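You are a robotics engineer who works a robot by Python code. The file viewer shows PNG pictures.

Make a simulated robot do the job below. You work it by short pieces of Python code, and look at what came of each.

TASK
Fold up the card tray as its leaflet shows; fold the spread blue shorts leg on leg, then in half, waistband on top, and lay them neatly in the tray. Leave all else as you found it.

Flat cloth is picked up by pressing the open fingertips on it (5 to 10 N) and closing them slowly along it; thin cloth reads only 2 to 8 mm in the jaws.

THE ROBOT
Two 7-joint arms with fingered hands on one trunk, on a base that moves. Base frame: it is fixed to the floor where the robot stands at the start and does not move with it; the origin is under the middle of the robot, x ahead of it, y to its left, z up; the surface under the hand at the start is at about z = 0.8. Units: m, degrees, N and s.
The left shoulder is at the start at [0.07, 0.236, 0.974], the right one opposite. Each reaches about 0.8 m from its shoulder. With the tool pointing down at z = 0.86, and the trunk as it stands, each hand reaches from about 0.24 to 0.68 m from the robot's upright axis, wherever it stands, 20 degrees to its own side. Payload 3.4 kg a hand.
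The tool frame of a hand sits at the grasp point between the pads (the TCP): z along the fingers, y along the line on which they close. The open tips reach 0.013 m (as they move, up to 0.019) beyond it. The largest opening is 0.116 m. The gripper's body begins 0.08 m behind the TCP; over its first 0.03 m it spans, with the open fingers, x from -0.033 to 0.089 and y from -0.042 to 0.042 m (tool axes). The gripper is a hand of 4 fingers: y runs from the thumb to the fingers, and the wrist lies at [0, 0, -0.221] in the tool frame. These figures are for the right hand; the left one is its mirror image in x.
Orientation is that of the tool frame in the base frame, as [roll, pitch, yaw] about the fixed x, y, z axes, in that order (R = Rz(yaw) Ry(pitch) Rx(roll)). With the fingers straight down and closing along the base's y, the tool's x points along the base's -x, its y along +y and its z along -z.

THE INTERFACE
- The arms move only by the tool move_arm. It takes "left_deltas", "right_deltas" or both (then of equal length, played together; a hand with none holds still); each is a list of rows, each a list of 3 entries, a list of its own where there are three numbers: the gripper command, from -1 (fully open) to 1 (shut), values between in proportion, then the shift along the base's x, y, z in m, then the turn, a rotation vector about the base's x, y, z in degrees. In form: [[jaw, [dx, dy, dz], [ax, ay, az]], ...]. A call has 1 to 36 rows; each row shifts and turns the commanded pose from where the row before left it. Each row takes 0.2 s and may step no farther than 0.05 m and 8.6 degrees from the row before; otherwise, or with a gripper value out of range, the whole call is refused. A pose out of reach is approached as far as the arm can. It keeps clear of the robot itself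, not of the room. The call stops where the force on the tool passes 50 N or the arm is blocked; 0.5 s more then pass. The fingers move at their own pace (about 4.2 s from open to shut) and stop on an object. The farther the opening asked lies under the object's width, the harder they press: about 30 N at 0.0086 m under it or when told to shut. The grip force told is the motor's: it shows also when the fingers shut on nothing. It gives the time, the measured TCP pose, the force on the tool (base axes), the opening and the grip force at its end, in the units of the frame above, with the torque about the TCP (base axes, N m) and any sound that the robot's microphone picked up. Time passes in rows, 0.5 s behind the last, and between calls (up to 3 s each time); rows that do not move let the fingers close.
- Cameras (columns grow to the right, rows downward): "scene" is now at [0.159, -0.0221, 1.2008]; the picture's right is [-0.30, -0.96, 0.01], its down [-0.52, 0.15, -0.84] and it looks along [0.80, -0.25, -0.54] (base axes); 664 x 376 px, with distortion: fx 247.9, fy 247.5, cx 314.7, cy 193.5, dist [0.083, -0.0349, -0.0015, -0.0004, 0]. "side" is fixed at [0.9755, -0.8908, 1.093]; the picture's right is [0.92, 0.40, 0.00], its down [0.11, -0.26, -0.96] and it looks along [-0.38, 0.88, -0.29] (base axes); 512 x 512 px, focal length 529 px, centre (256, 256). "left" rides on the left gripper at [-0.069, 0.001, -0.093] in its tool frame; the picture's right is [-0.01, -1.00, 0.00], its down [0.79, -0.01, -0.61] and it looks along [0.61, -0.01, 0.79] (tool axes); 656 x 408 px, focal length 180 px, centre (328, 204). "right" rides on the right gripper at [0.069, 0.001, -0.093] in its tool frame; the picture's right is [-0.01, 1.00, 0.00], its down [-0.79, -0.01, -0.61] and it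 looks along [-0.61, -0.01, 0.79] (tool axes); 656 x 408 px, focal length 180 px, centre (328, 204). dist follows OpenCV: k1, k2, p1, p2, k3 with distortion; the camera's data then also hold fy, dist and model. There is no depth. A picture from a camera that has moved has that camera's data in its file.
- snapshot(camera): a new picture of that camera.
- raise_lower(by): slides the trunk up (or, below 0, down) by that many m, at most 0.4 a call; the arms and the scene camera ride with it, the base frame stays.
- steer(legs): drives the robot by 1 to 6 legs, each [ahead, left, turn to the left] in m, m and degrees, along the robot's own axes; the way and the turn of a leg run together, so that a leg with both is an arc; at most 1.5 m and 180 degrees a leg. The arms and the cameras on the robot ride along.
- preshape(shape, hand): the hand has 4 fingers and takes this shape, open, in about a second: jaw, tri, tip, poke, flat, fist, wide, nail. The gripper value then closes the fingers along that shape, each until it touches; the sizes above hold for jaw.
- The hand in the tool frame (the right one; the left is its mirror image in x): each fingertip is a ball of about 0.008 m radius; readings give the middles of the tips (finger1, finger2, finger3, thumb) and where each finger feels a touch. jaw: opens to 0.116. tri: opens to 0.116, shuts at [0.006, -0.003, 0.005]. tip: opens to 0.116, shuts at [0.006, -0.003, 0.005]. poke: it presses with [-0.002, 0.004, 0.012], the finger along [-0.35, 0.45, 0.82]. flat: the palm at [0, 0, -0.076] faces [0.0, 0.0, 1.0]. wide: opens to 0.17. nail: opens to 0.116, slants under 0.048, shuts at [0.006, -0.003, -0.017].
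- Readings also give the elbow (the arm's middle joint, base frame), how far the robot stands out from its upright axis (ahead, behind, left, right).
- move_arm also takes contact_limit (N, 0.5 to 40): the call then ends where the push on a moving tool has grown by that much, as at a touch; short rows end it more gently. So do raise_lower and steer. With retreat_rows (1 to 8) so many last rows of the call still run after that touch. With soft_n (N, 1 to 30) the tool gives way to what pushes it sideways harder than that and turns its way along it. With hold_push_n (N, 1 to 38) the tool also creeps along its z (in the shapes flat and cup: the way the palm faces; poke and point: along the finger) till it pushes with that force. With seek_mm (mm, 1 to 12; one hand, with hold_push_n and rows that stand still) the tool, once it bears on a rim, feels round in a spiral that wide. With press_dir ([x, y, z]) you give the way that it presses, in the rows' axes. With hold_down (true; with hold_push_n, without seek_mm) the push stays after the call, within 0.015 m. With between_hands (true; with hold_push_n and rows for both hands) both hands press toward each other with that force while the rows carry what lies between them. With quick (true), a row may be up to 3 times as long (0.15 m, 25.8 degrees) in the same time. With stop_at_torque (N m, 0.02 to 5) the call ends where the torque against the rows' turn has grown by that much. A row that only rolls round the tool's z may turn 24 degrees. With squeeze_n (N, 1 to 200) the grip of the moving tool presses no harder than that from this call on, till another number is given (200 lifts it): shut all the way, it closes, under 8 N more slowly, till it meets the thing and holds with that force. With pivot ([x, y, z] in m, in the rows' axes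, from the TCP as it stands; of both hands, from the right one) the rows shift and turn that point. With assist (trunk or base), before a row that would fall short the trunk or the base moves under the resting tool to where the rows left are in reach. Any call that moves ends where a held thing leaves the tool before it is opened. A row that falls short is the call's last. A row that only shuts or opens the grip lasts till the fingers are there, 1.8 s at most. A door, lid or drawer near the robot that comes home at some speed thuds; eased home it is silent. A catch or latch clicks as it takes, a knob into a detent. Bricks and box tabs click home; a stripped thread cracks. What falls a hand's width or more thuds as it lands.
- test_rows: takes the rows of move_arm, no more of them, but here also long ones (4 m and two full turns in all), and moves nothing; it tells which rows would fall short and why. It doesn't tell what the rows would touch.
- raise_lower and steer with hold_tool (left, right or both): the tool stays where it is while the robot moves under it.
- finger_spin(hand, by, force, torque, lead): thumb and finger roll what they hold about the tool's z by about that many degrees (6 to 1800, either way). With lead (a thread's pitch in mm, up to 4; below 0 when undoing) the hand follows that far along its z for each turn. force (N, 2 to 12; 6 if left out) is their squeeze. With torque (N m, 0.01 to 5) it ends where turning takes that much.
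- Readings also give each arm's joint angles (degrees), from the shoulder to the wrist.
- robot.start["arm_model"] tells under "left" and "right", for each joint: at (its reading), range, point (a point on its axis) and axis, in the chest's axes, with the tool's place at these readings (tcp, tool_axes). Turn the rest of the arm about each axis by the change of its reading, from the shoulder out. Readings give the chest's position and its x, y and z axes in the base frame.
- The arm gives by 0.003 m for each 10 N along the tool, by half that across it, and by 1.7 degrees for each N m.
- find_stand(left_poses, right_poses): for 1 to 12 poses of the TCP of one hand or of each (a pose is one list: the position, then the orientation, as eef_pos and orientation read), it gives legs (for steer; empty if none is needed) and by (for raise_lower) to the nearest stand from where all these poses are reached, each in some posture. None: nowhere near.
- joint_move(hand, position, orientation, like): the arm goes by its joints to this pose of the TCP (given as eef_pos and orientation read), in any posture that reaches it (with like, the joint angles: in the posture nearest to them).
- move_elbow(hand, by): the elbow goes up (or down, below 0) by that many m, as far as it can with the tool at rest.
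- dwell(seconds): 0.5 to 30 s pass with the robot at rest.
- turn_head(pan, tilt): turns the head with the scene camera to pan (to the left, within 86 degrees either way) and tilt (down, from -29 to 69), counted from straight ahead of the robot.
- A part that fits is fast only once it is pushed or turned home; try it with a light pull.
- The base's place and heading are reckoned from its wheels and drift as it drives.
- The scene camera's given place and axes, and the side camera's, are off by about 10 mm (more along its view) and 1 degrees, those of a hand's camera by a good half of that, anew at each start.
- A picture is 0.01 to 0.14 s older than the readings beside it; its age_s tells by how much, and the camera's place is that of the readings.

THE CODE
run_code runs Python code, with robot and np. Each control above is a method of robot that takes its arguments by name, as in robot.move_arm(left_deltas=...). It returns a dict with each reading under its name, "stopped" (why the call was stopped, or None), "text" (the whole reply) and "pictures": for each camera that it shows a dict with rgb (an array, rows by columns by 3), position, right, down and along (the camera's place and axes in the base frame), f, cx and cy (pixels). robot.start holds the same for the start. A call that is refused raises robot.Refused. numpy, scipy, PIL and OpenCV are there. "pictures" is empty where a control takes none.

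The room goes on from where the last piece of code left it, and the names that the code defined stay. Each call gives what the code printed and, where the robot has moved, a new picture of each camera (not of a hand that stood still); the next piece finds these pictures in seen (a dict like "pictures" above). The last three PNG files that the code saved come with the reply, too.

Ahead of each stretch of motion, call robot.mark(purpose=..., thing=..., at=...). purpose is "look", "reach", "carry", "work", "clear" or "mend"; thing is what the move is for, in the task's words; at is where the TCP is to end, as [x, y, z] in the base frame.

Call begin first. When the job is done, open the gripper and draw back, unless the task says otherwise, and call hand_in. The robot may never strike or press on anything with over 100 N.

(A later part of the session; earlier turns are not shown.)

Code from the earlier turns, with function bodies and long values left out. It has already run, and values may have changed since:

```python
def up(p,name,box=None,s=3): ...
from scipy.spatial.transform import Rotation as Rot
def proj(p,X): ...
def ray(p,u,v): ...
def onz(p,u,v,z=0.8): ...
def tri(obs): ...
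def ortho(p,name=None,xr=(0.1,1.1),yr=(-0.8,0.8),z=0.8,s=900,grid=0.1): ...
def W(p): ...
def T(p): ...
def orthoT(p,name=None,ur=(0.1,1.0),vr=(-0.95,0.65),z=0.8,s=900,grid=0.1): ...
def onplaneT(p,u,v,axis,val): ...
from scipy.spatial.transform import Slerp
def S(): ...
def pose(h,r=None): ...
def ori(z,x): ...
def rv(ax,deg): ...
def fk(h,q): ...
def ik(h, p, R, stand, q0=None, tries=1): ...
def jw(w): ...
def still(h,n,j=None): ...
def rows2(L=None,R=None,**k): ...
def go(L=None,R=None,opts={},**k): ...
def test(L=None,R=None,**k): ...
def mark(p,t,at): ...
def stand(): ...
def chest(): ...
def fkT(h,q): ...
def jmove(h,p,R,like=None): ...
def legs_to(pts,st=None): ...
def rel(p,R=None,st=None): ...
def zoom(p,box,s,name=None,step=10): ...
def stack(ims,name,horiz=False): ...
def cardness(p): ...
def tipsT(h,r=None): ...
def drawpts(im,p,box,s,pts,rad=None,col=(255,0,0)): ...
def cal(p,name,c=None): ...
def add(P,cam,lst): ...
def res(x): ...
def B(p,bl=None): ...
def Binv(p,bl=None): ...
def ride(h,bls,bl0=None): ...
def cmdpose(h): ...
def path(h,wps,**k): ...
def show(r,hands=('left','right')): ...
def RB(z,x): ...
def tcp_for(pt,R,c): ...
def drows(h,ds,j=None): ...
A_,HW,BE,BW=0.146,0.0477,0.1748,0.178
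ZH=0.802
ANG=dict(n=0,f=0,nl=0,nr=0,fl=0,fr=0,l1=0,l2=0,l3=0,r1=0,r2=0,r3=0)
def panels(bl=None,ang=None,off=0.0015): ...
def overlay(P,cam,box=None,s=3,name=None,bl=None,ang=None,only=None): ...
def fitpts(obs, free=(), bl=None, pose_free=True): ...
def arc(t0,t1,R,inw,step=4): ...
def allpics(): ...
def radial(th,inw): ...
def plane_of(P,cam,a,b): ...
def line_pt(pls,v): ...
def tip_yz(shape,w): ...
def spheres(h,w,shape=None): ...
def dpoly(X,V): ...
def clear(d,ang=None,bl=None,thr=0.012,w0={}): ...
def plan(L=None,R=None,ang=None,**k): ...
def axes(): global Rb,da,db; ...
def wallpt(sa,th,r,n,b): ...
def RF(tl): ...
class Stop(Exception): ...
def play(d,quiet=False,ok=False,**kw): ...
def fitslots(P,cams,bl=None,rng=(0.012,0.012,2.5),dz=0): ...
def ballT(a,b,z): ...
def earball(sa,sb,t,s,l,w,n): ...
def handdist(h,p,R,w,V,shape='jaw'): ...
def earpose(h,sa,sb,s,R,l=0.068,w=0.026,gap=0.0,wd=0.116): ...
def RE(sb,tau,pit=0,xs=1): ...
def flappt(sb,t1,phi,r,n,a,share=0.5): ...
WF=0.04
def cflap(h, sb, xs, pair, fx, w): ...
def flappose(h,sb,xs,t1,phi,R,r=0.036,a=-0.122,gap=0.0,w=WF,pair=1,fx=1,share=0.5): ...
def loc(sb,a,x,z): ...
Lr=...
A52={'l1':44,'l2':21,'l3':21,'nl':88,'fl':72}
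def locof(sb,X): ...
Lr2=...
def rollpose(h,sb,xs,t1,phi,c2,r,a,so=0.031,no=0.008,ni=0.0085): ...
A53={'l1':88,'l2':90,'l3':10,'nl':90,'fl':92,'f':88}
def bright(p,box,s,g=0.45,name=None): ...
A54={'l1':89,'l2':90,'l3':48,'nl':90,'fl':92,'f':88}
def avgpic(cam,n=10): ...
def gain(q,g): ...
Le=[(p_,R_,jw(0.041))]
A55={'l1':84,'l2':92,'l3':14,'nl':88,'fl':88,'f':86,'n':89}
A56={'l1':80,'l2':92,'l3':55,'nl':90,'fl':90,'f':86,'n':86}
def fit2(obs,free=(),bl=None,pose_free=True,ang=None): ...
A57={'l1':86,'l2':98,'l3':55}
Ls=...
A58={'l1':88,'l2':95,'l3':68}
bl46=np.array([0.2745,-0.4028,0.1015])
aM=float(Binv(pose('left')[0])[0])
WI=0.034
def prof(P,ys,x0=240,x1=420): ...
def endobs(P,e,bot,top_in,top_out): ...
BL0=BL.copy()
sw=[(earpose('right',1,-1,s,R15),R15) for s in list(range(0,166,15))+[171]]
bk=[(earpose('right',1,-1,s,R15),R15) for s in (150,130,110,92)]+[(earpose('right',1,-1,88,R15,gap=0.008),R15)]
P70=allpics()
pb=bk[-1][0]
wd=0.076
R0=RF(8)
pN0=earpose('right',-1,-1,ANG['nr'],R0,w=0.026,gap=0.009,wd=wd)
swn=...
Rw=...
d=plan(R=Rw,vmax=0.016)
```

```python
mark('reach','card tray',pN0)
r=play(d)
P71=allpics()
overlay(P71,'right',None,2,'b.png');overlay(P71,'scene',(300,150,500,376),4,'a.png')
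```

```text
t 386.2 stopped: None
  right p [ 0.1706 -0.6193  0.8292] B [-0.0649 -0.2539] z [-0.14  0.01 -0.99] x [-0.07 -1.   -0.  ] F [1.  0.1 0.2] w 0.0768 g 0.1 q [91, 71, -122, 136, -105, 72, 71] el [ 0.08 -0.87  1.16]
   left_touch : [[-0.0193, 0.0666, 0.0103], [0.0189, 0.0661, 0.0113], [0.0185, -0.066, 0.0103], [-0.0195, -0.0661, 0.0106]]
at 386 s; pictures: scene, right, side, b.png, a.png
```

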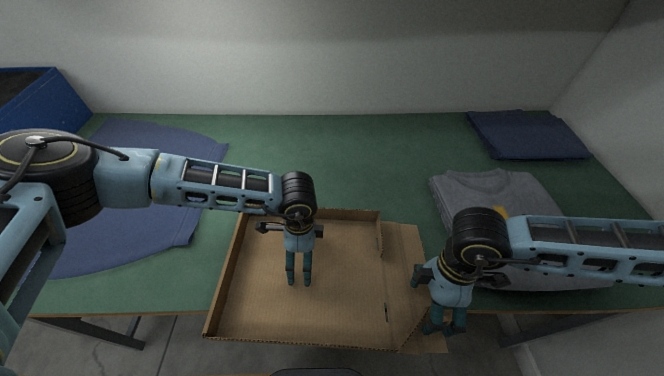

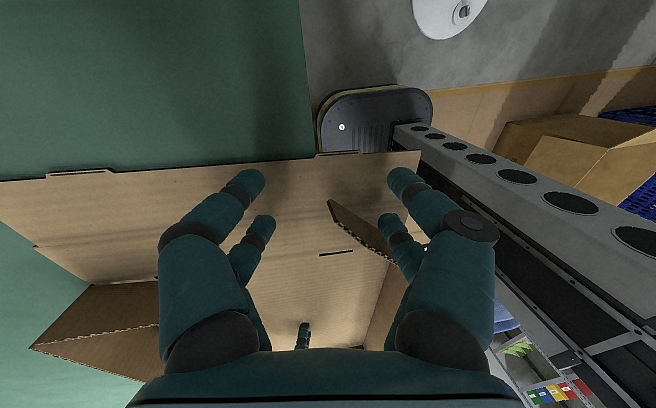

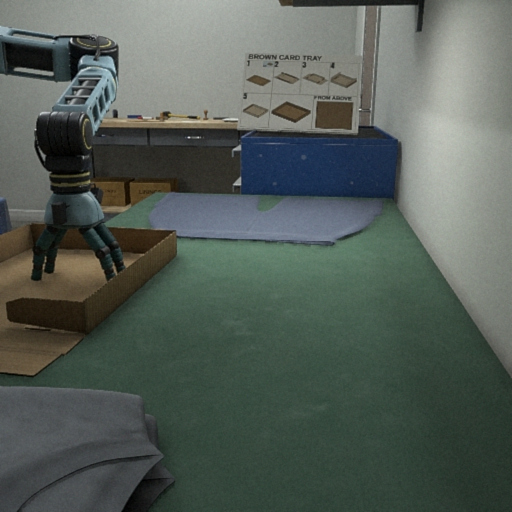

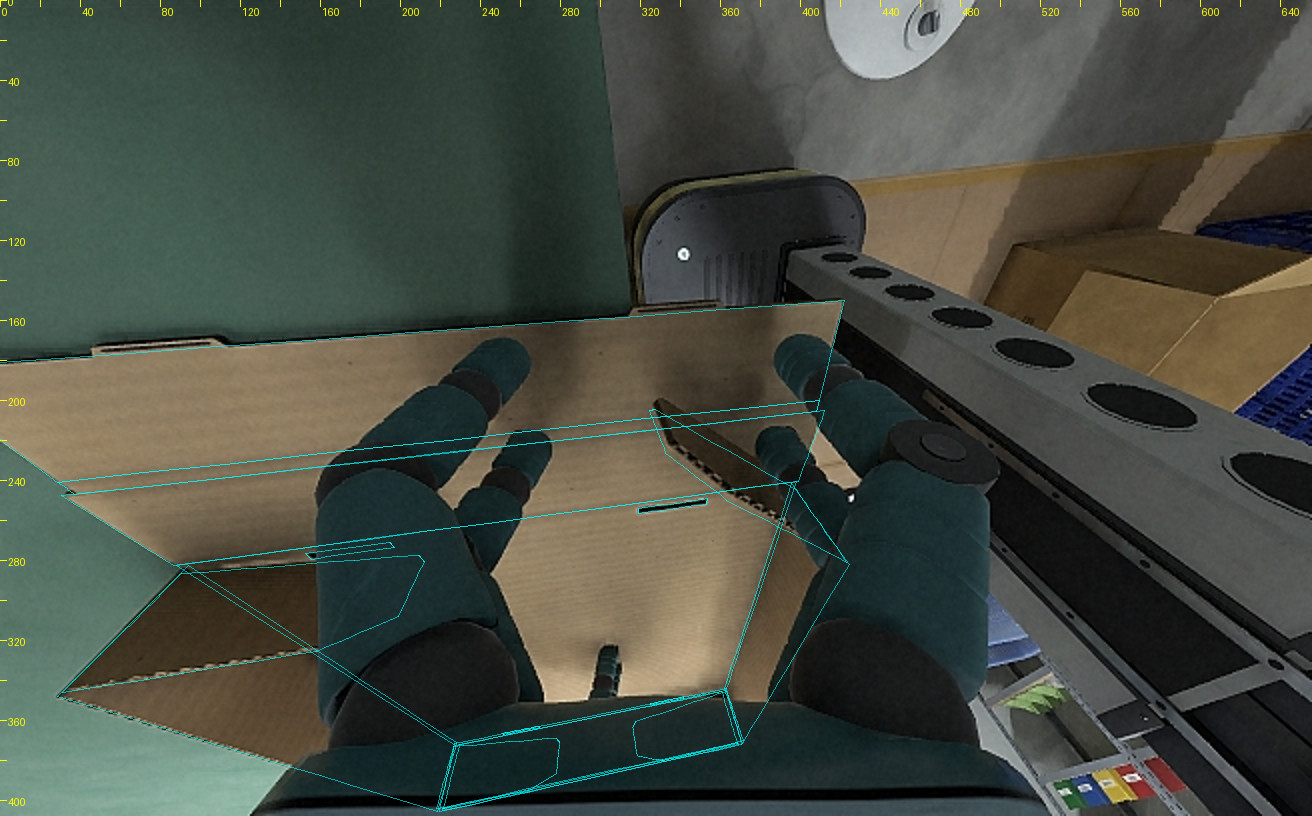

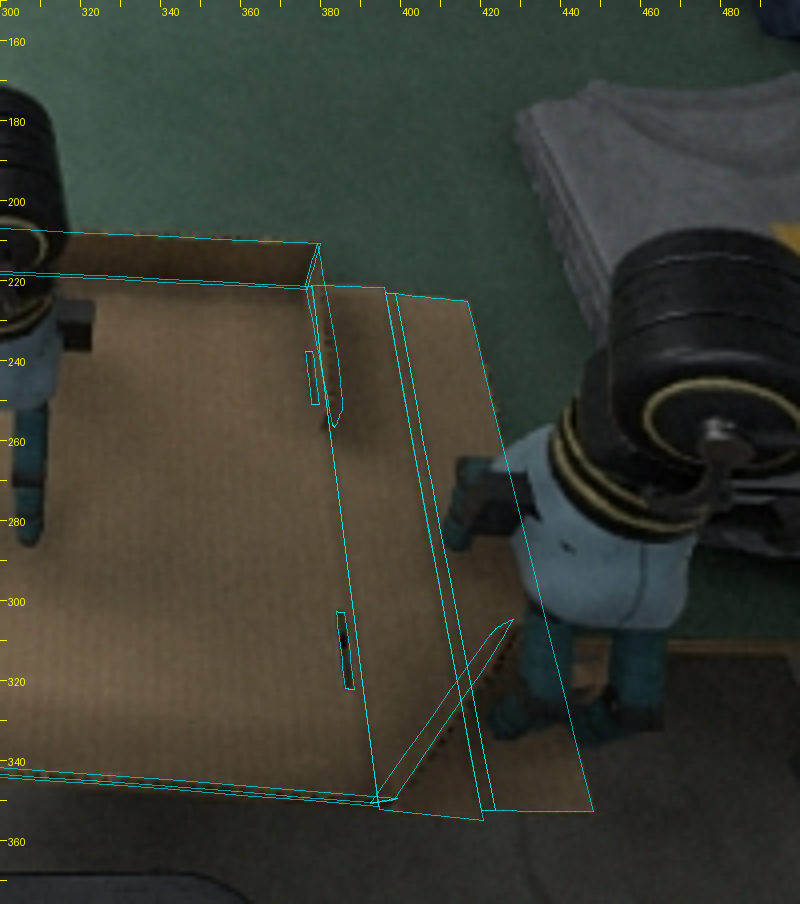

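```python
ANG['fr']=90
swn[-1]=(earpose('right',-1,-1,170,RF(4),w=0.028,wd=wd),RF(4))
mark('work','card tray',swn[-1][0])
r=go(R=swn,vmax=0.018)
P72=allpics()
overlay(P72,'right',None,2,'b.png',ang={'nr':170})
ANG['nr']=88
aF=-0.086;xs=-1
Rh=RE(-1,42,0,xs);ch=cflap('right',-1,xs,1,1,WF)
K1=[(8,4,42,0),(20,6,39,5),(36,8,34,12),(54,9,29,18),(72,10,24,23),(88,10,20,27),(90,28,19,28),(91,48,18,28),(90,72,20,28),(89,97,22,28)]
Lm=[]
for t1,phi,tau,pit in K1:
    R=RE(-1,tau,pit,xs);p,n=flappose('right',-1,xs,t1,phi,R,r=0.030,a=aF);Lm.append((p,R))
    Q=panels(None,{'r1':t1,'r2':phi/2,'r3':phi/2},0)
    tips=[locof(-1,p+R@cflap('right',-1,xs,1,fx,WF)) for fx in(1,-1)]
    print(t1,phi,np.round(p,3),round(n,4),ik('right',p,R,stand(),[90,60,-115,130,-84,68,150])[:2],{k:round(handdist('right',p,R,WF,Q[k])*1000) for k in ('r1','r3','nr','n','base')},tips)
```

```text
t 388.8 stopped: None
  right p [ 0.1636 -0.493   0.833 ] B [-0.0804 -0.1283] z [-0.06 -0.   -1.  ] x [-0.06 -1.    0.01] F [ 1.4 -0.9  0.9] w 0.0758 g 0.1 q [88, 40, -116, 135, -108, 71, 102] el [ 0.19 -0.78  1.16]
   left_touch : [[-0.0192, 0.0655, 0.0103], [0.0185, 0.0666, 0.0111], [0.0192, -0.0657, 0.01], [-0.0186, -0.0655, 0.0106]]
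   right_touch : [None, [-0.0195, 0.0564, -0.0073], None, None]
8 4 [ 0.131 -0.609  0.826] 0.0119 (np.float64(0.0), array([  85.,  109., -131.,  135.,  -74.,   41.,   96.])) {'r1': 23, 'r3': 0, 'nr': 37, 'n': 45, 'base': 51} [array([-0.086 , -0.0858,  0.0024]), array([-0.124 , -0.0858,  0.0024])]
20 6 [ 0.133 -0.606  0.846] 0.012 (np.float64(0.0), array([  85.,  107., -124.,  138.,  -76.,   48.,  108.])) {'r1': 30, 'r3': 0, 'nr': 33, 'n': 45, 'base': 60} [array([-0.086 , -0.0833,  0.0213]), array([-0.1239, -0.0833,  0.0247])]
36 8 [ 0.136 -0.596  0.867] 0.0147 (np.float64(0.0), array([  87.,  101., -119.,  139.,  -77.,   57.,  123.])) {'r1': 30, 'r3': 0, 'nr': 31, 'n': 49, 'base': 70} [array([-0.086 , -0.0756,  0.0427]), array([-0.1232, -0.0756,  0.0506])]
54 9 [ 0.14  -0.577  0.889] 0.0143 (np.float64(0.0), array([  90.,   92., -115.,  140.,  -75.,   64.,  136.])) {'r1': 30, 'r3': 0, 'nr': 35, 'n': 57, 'base': 78} [array([-0.086 , -0.058 ,  0.0646]), array([-0.1221, -0.058 ,  0.0763])]
72 10 [ 0.143 -0.55   0.904] 0.0111 (np.float64(0.0), array([  92.,   80., -113.,  138.,  -72.,   67.,  148.])) {'r1': 29, 'r3': 0, 'nr': 37, 'n': 57, 'base': 77} [array([-0.086 , -0.0314,  0.0802]), array([-0.121 , -0.0314,  0.095 ])]
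88 10 [ 0.145 -0.523  0.908] 0.009 (np.float64(0.0), array([  92.,   69., -111.,  134.,  -69.,   68.,  155.])) {'r1': 29, 'r3': 0, 'nr': 30, 'n': 55, 'base': 77} [array([-0.086 , -0.0061,  0.0854]), array([-0.1199, -0.0061,  0.1027])]
90 28 [ 0.146 -0.509  0.908] 0.009 (np.float64(0.0), array([  92.,   64., -110.,  133.,  -68.,   67.,  158.])) {'r1': 29, 'r3': 0, 'nr': 29, 'n': 54, 'base': 76} [array([-0.086 ,  0.0077,  0.085 ]), array([-0.1196,  0.0077,  0.1029])]
91 48 [ 0.147 -0.497  0.903] 0.009 (np.float64(0.0), array([  91.,   60., -110.,  132.,  -69.,   66.,  161.])) {'r1': 29, 'r3': 0, 'nr': 29, 'n': 50, 'base': 71} [array([-0.086 ,  0.0203,  0.0804]), array([-0.1196,  0.0203,  0.0982])]
90 72 [ 0.148 -0.488  0.894] 0.009 (np.float64(0.0), array([  89.,   60., -111.,  131.,  -70.,   63.,  160.])) {'r1': 27, 'r3': 0, 'nr': 27, 'n': 42, 'base': 62} [array([-0.086 ,  0.0296,  0.0711]), array([-0.1196,  0.0296,  0.0889])]
89 97 [ 0.149 -0.483  0.882] 0.009 (np.float64(0.0), array([  87.,   60., -111.,  130.,  -71.,   60.,  159.])) {'r1': 18, 'r3': 0, 'nr': 18, 'n': 33, 'base': 49} [array([-0.086 ,  0.0347,  0.0582]), array([-0.1196,  0.0347,  0.076 ])]
at 389 s; pictures: scene, right, side, b.png
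```

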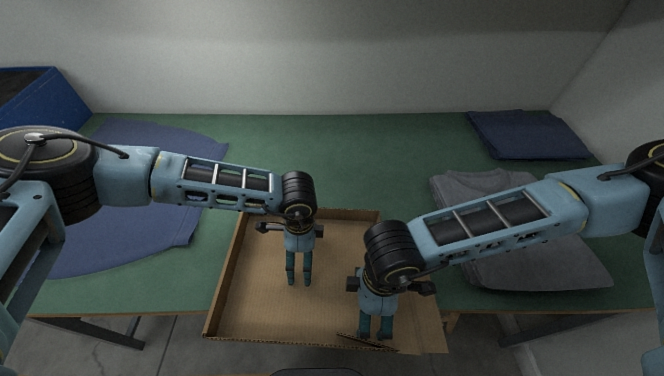

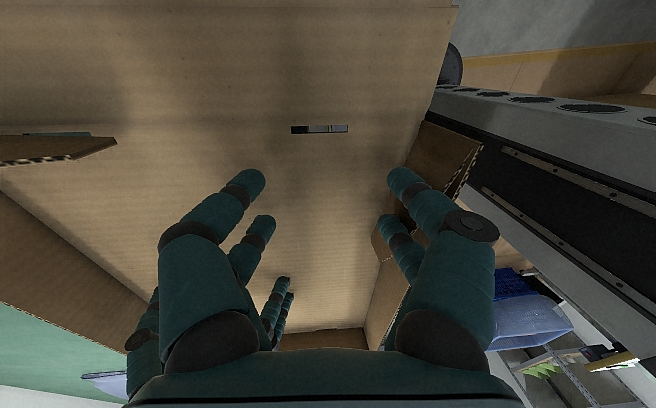

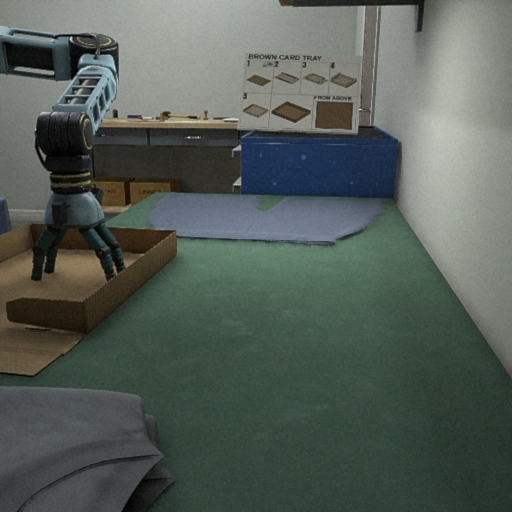

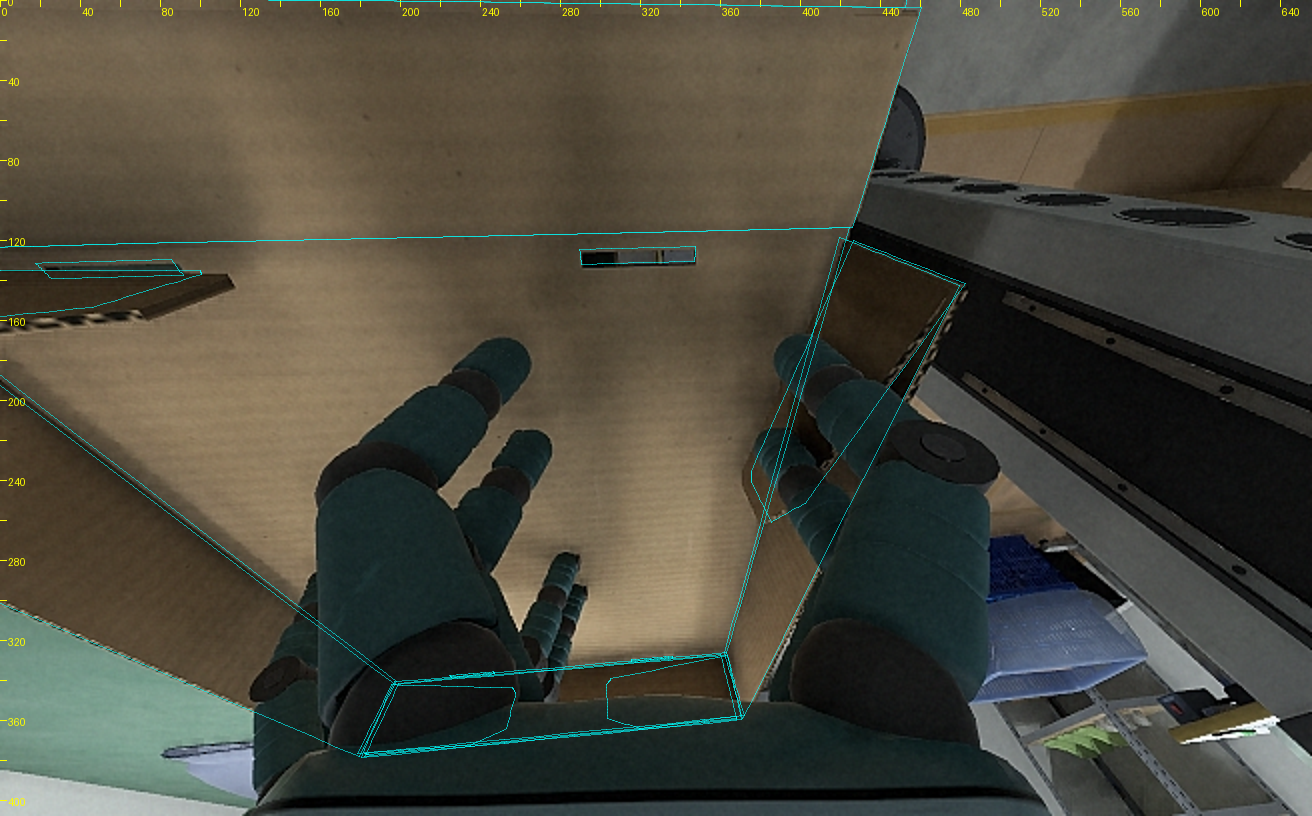

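```python
bkn=[(earpose('right',-1,-1,s,RF(4),w=0.028,wd=wd),RF(4)) for s in (150,130,110,92)]+[(earpose('right',-1,-1,86,RF(4),w=0.028,gap=0.008,wd=wd),RF(4))]
def slerp(Ra,Rb_,t): return Slerp([0,1],Rot.from_matrix([Ra,Rb_]))(t).as_matrix()
aF=-0.088
pre=tcp_for(flappt(-1,0,0,0.068,-0.016,aF),Rh,ch)
hk0=tcp_for(flappt(-1,0,0,0.067,0.008,aF),Rh,ch)
Rw=[(p,R,jw(wd)) for p,R in bkn]+[(bkn[-1][0]+[0,-0.02,0.02],slerp(RF(4),Rh,0.15),jw(WF)),(0.5*(bkn[-1][0]+pre)+[0.0,-0.015,0.035],slerp(RF(4),Rh,0.6),jw(WF)),(pre+[0.003,0,0.015],slerp(RF(4),Rh,0.95),jw(WF)),(pre,Rh,jw(WF))]
d=plan(R=Rw,vmax=0.018);print(pre,hk0)
```

```text
22 rows: ['every row is in reach']
  near ('right', 'nr') min -7.9 mm at row 4 of 22, end 73.9
  near ('right', 'table') min 10.0 mm at row 22 of 22, end 10.0
[ 0.1266 -0.6456  0.8397] [ 0.1267 -0.6446  0.8157]
at 389 s; pictures: scene, side
```

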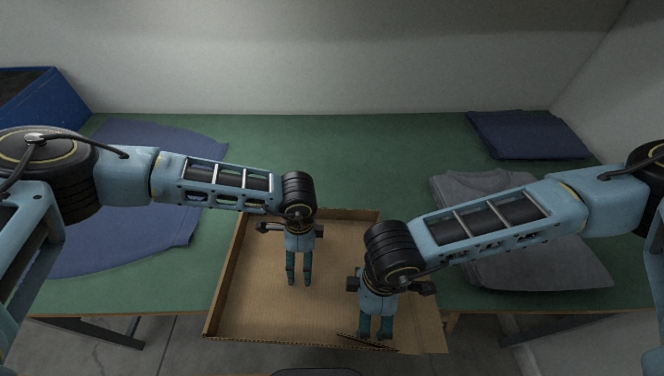

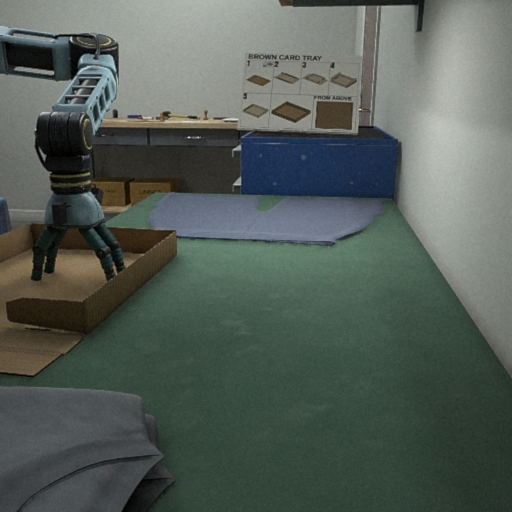

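```python
mark('reach','card tray',pre)
r=play(d)
P73=allpics()
overlay(P73,'right',None,2,'b.png');overlay(P73,'scene',(300,150,500,376),4,'a.png')
```

```text
t 394.2 stopped: None
  right p [ 0.1262 -0.6452  0.8401] B [-0.1075 -0.2827] z [ 0.04  0.67 -0.74] x [-1.    0.06  0.  ] F [ 0.3 -0.1 -0.9] w 0.0405 g 0.2 q [84, 114, -126, 133, -68, 48, 88] el [-0.12 -0.88  1.17]
   left_touch : [[-0.0194, 0.0661, 0.0105], [0.0191, 0.0662, 0.0112], [0.0195, -0.0654, 0.0113], [-0.018, -0.0657, 0.011]]
at 394 s; pictures: scene, right, side, b.png, a.png
```

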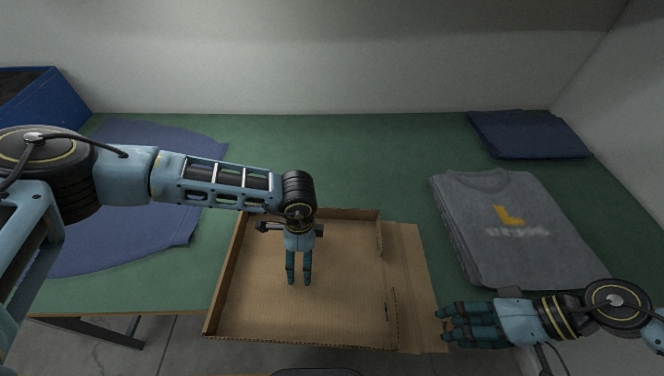

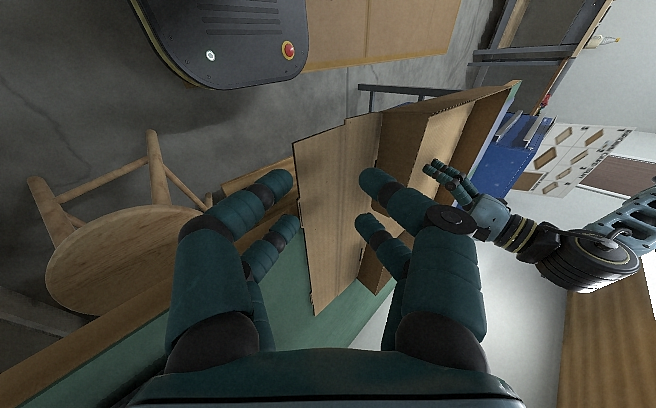

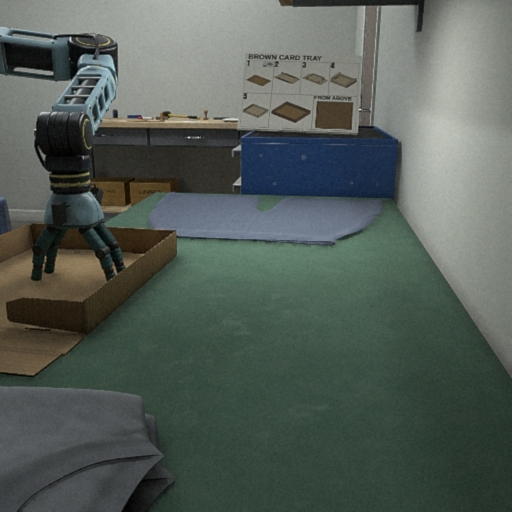

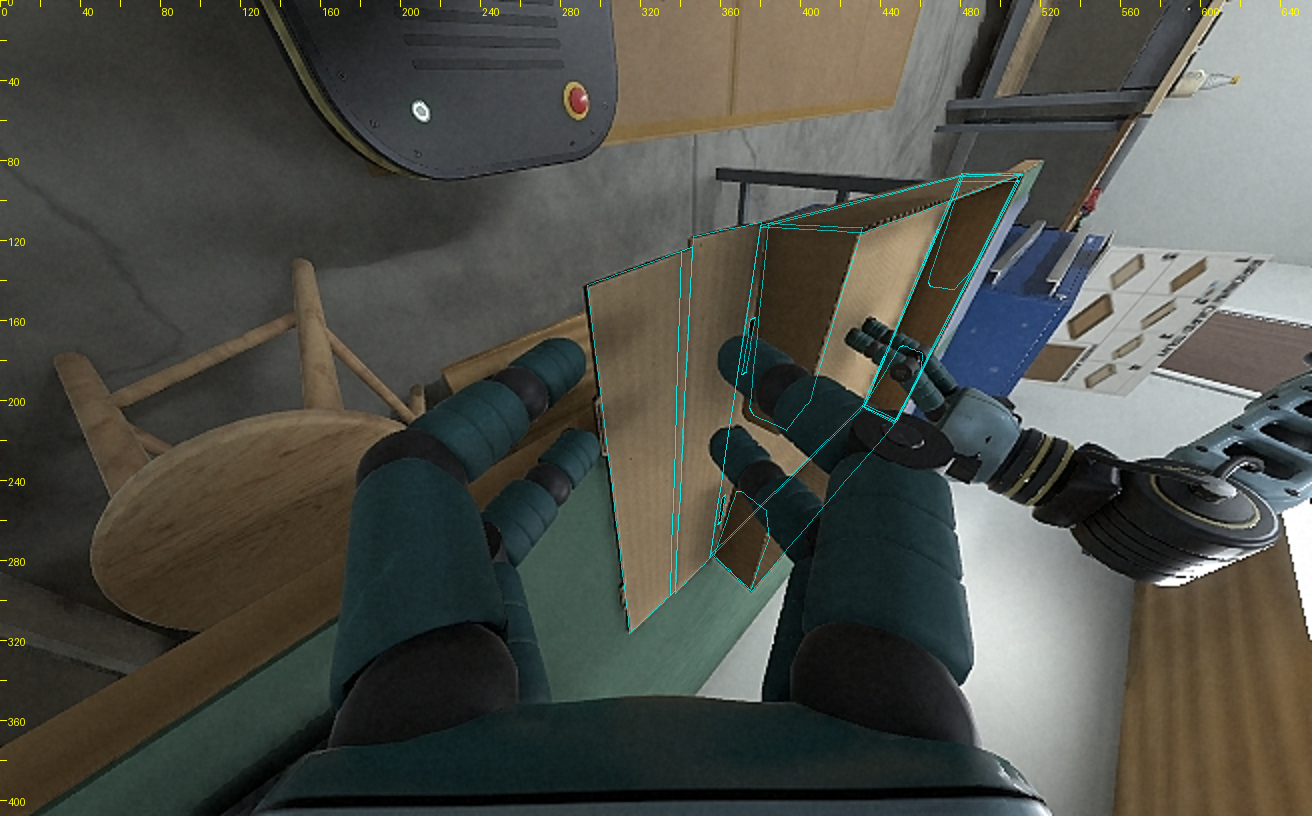

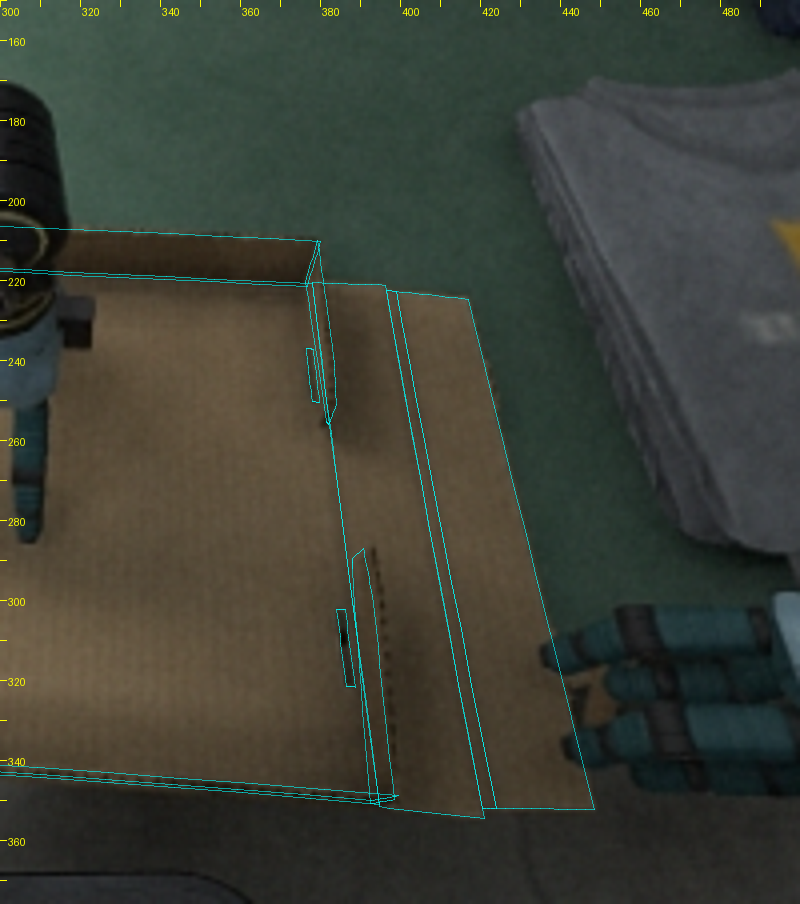

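```python
ANG['nr']=86;ANG['fr']=91
hk=[(hk0,Rh)]
for r_,n_ in ((0.058,0.015),(0.046,0.017),(0.035,0.0175)):
    p=tcp_for(flappt(-1,0,0,r_,n_,aF),Rh,ch);hk.append((p,Rh));print(round(handdist('right',p,Rh,WF,panels(None,None,0)['r3'])*1000,1),np.round(p+Rh@ch,3))
Lm=[]
for t1,phi,tau,pit in K1:
    R=RE(-1,tau,pit,xs);p,n=flappose('right',-1,xs,t1,phi,R,r=0.034,a=aF+0.003*(t1>15));Lm.append((p,R))
d=rows2(R=hk+Lm[:6],vmax=0.012,wmax=4)
print(len(d['right_deltas']),robot.test_rows(**d)['text'].split('\n')[0])
mark('work','card tray',Lm[5][0])
r=play(d)
P74=allpics();A74=dict(r1=88,r2=5,r3=5)
overlay(P74,'right',None,2,'b.png',ang=A74);overlay(P74,'side',(0,220,200,400),5,'a.png',ang=A74)
```

```text
10.4 [ 0.145 -0.654  0.787]
7.2 [ 0.146 -0.642  0.785]
3.3 [ 0.147 -0.631  0.785]
20 every row is in reach
t 398.8 stopped: None
  right p [ 0.1468 -0.523   0.9122] B [-0.0952 -0.1594] z [-0.4   0.37 -0.84] x [-0.89  0.07  0.45] F [ 2.3 -1.7 -1.6] w 0.0405 g 0.1 q [80, 69, -97, 134, -71, 72, 158] el [ 0.09 -0.87  1.15]
   left_touch : [[-0.0187, 0.0659, 0.0109], [0.0189, 0.066, 0.0106], [0.0193, -0.066, 0.0109], [-0.0194, -0.0659, 0.011]]
   right_touch : [None, None, [-0.0191, -0.0263, 0.0084], [0.0146, -0.0265, 0.0113]]
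at 399 s; pictures: scene, right, side, b.png, a.png
```

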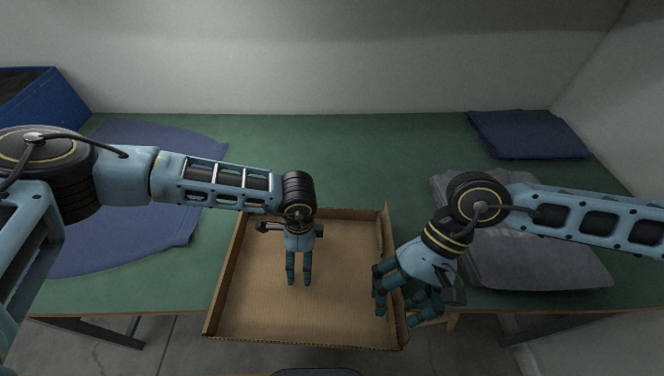

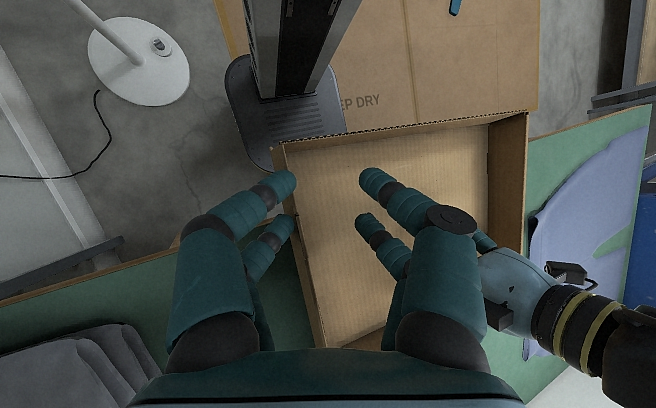

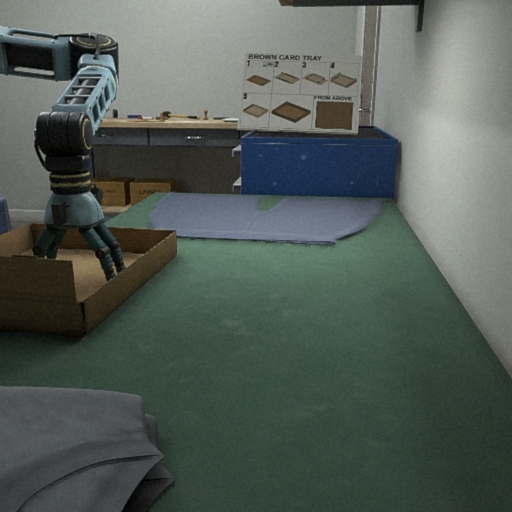

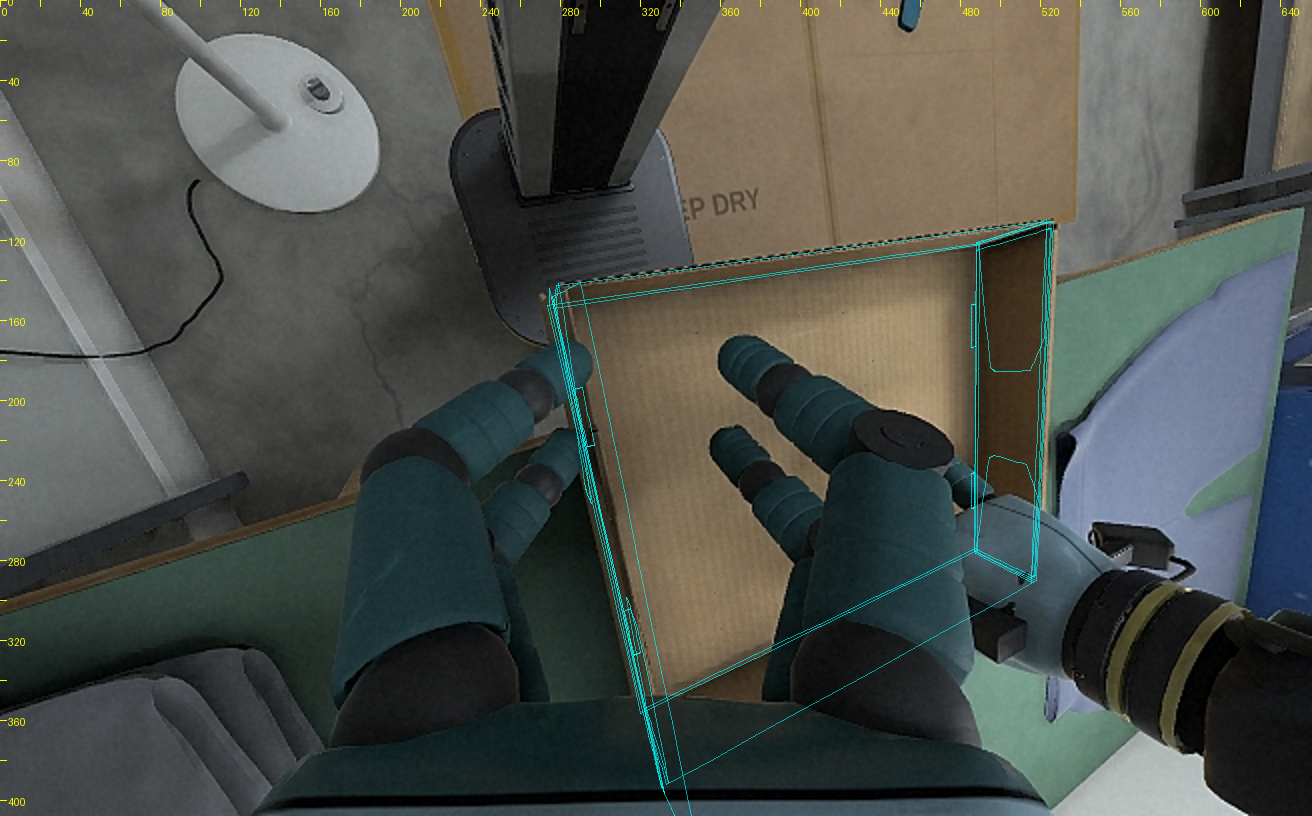

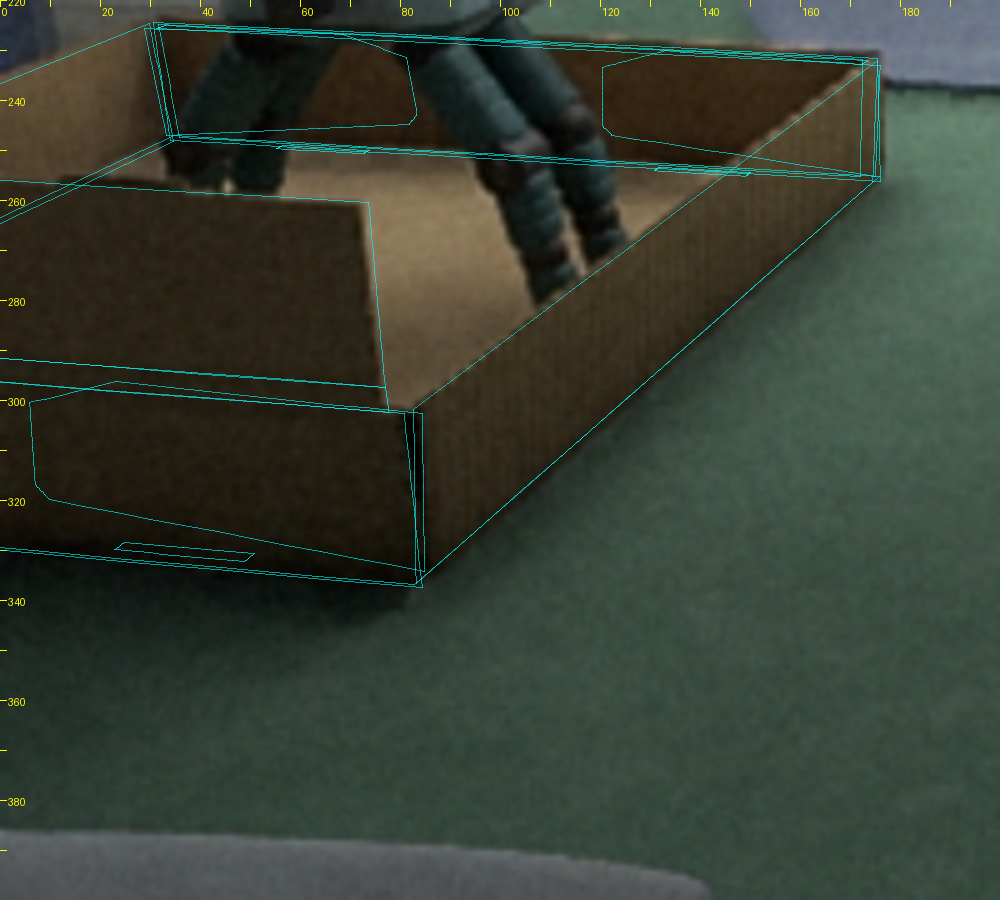

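```python
rr=path('right',Lm[6:],vmax=0.008,wmax=4)
d={'right_deltas':rr,'left_deltas':drows('left',[[0,0,-0.001]]*2+[[0,0,0]]*(len(rr)-2))}
mark('work','card tray',Lm[-1][0])
r=play(d)
P75=allpics();A75=dict(r1=89,r2=48,r3=48)
overlay(P75,'right',None,2,'b.png',ang=A75);overlay(P75,'side',(0,240,140,360),7,'a.png',ang=A75)
```

```text
t 401.3 stopped: None
  right p [ 0.151  -0.4786  0.882 ] B [-0.094  -0.1148] z [-0.41  0.4  -0.82] x [-0.88  0.06  0.47] F [ 1.9 -1.1  3.7] w 0.0377 g 0.2 q [76, 59, -99, 129, -75, 65, 162] el [ 0.13 -0.84  1.13]
  left p [ 0.2908 -0.3569  0.8136] B [0.0372 0.016 ] z [-0.  0. -1.] x [-0.08 -1.    0.  ] F [-0.2  1.7 22.4] w 0.1156 g 0.0 q [86, 20, -112, 101, -98, 68, 79] el [ 0.23 -0.08  1.15]
   left_touch : [[-0.019, 0.0669, 0.0107], [0.0188, 0.066, 0.0103], [0.0192, -0.0657, 0.0111], [-0.0176, -0.0658, 0.0111]]
   right_touch : [None, None, [-0.0227, -0.0213, 0.0132], None]
at 402 s; pictures: scene, right, side, b.png, a.png
```

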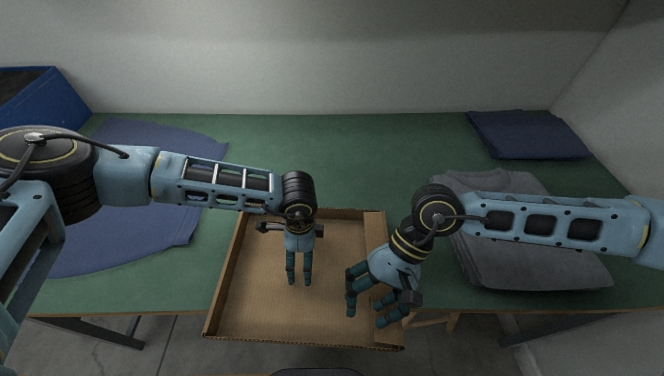

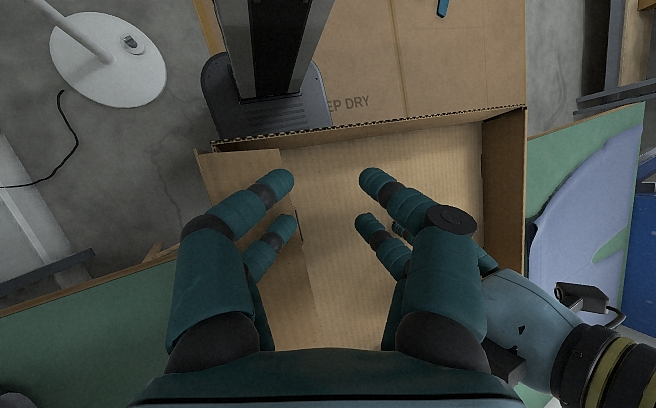

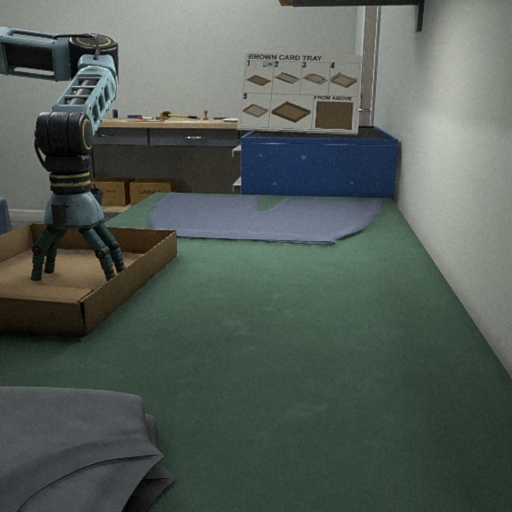

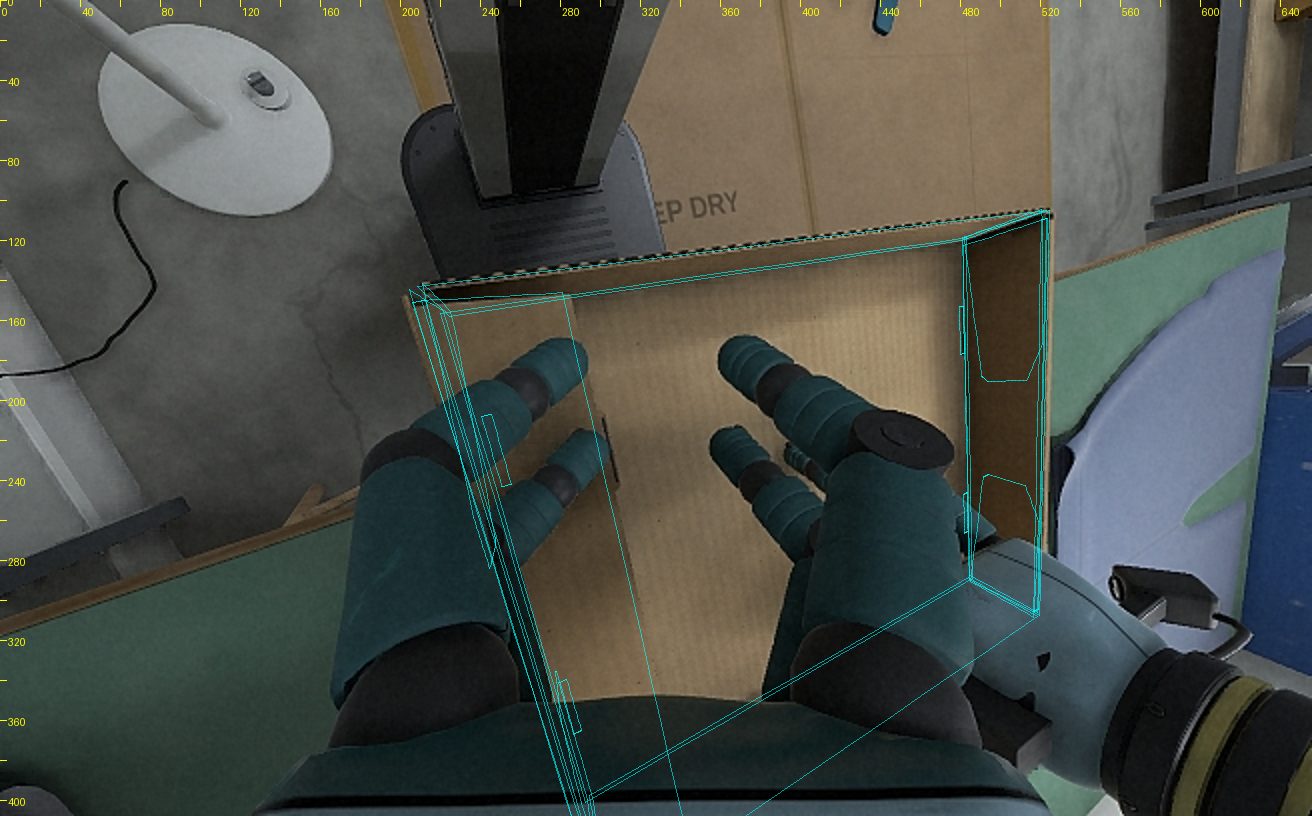

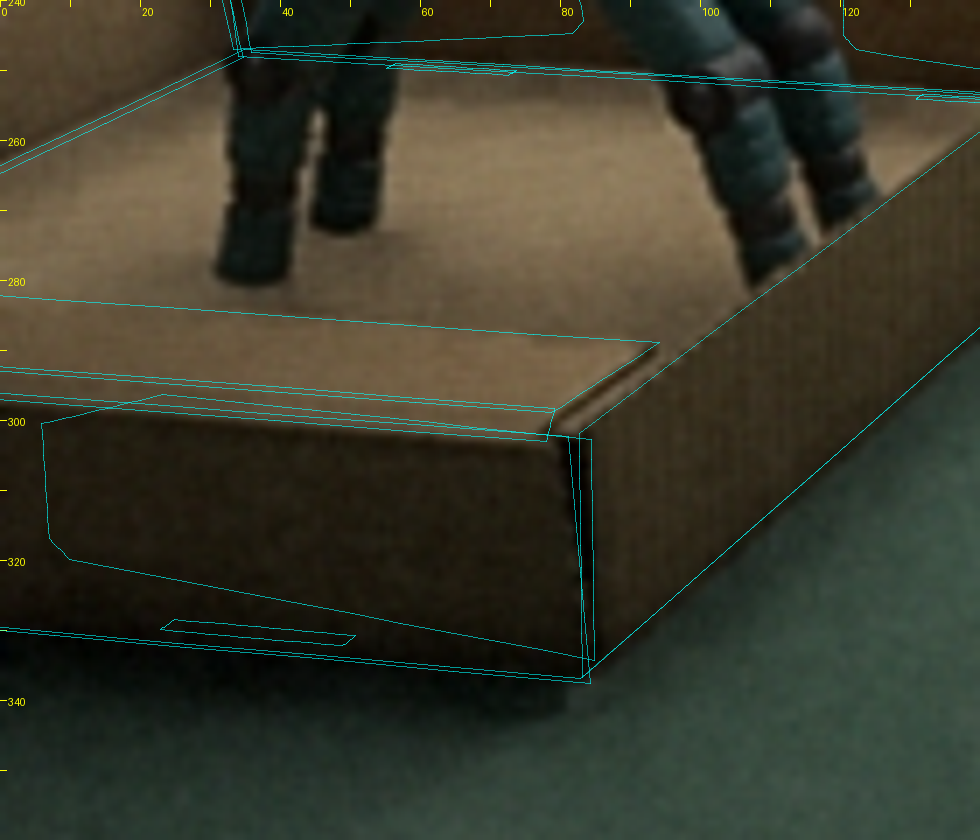

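```python
print(bl46,BL0,WI,aM)
for nm_,LL,b_ in (('Lr',Lr,bl46),('Lr2',Lr2,bl46),('Ls',Ls,bl46),('Le',Le,bl46)):
    print(nm_)
    for w in LL:
        p,R=w[0],w[1];q=Binv(p,b_)
        print('  ',np.round([q[0],BW-q[1],q[2]-ZH],4),'tau',round(np.degrees(np.arcsin(-(rv([0,0,1],-b_[2])@R[:,2])[1])),1),w[2:] )
print(A52,A53,A54,A55,A56,A57,A58)
```

```text
[ 0.2745 -0.4028  0.1015] [ 0.2888 -0.3587  3.177 ] 0.034 0.03489760139478628
Lr
   [-0.13    0.0606  0.0875] tau 22.0 (0.31034482758620696,)
   [-0.1302  0.0411  0.1008] tau 23.0 (0.31034482758620696,)
   [-0.1306  0.0126  0.1072] tau 25.0 (0.31034482758620696,)
   [-0.1311 -0.0149  0.1024] tau 27.0 (0.31034482758620696,)
   [-0.1316 -0.0315  0.0949] tau 29.0 (0.31034482758620696,)
   [-0.1211 -0.0538  0.1134] tau 31.0 (0.31034482758620696,)
   [-0.0453 -0.0872  0.1048] tau 34.0 (0.31034482758620696,)
   [ 0.04   -0.0948  0.0755] tau 36.0 (0.31034482758620696,)
Lr2
   [-0.106  -0.0458  0.115 ] tau 31.0 (0.31034482758620696,)
   [-0.0301 -0.0772  0.1045] tau 34.0 (0.31034482758620696,)
   [ 0.033  -0.0828  0.0795] tau 36.0 (0.31034482758620696,)
   [ 0.04   -0.0715  0.0626] tau 36.0 (0.31034482758620696,)
Ls
   [0.0403 0.0003 0.0283] tau -6.0 (0.36206896551724144,)
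   [ 0.0401 -0.0058  0.025 ] tau -6.0 (0.36206896551724144,)
   [ 0.04   -0.0123  0.0232] tau -6.0 (0.36206896551724144,)
Le
   [0.04   0.0121 0.0425] tau 25.8 (0.2931034482758621,)
{'l1': 44, 'l2': 21, 'l3': 21, 'nl': 88, 'fl': 72} {'l1': 88, 'l2': 90, 'l3': 10, 'nl': 90, 'fl': 92, 'f': 88} {'l1': 89, 'l2': 90, 'l3': 48, 'nl': 90, 'fl': 92, 'f': 88} {'l1': 84, 'l2': 92, 'l3': 14, 'nl': 88, 'fl': 88, 'f': 86, 'n': 89} {'l1': 80, 'l2': 92, 'l3': 55, 'nl': 90, 'fl': 90, 'f': 86, 'n': 86} {'l1': 86, 'l2': 98, 'l3': 55} {'l1': 88, 'l2': 95, 'l3': 68}
at 402 s; pictures: none, as the robot has not moved
```

```python
aM=0.036
eb=[]
for t1,phi,tau,pit in [(88,76,23,28),(80,58,25,27),(62,48,27,24),(42,39,29,21)]:
    R=RE(-1,tau,pit,xs);eb.append((flappose('right',-1,xs,t1,phi,R,r=0.034,a=aF+0.003,share=0.8)[0],R))
print([locof(-1,p) for p,R in eb])
R36=RE(-1,36,0,xs)
ov=[(loc(-1,-0.080,-0.046,0.115),RE(-1,31,17,xs)),(loc(-1,-0.025,-0.077,0.1045),RE(-1,34,8,xs)),(loc(-1,0.030,-0.083,0.0795),R36),(loc(-1,aM,-0.076,0.064),R36)]
A76=dict(r1=48,r2=40,r3=6)
d=plan(R=eb+ov,ang=A76,vmax=0.018,wmax=5)
for x,z,tau in [(-0.0715,0.0626,36),(0.012,0.0425,26),(0.004,0.026,-6),(0.004,0.016,-12)]:
    print(ik('right',loc(-1,aM,x,z),RE(-1,tau,0,xs),stand())[:2])
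```

```text
[array([-0.0948,  0.0576,  0.0914]), array([-0.0948,  0.0377,  0.1045]), array([-0.0957,  0.0042,  0.1066]), array([-0.0966, -0.0319,  0.0931])]
18 rows: ['every row is in reach']
  near ('right', 'r3') min -8.4 mm at row 5 of 18, end 12.2
(np.float64(0.0), array([ 74.,  86., -98., 118., -67.,  51., 110.]))
(np.float64(0.0), array([  75.,   69., -100.,  123.,  -92.,   52.,  144.]))
(np.float64(0.0), array([  84.,   46., -108.,  118., -106.,   79.,  170.]))
(np.float64(0.0), array([  80.,   41., -107.,  115., -108.,   85.,  172.]))
at 402 s; pictures: scene, side
```

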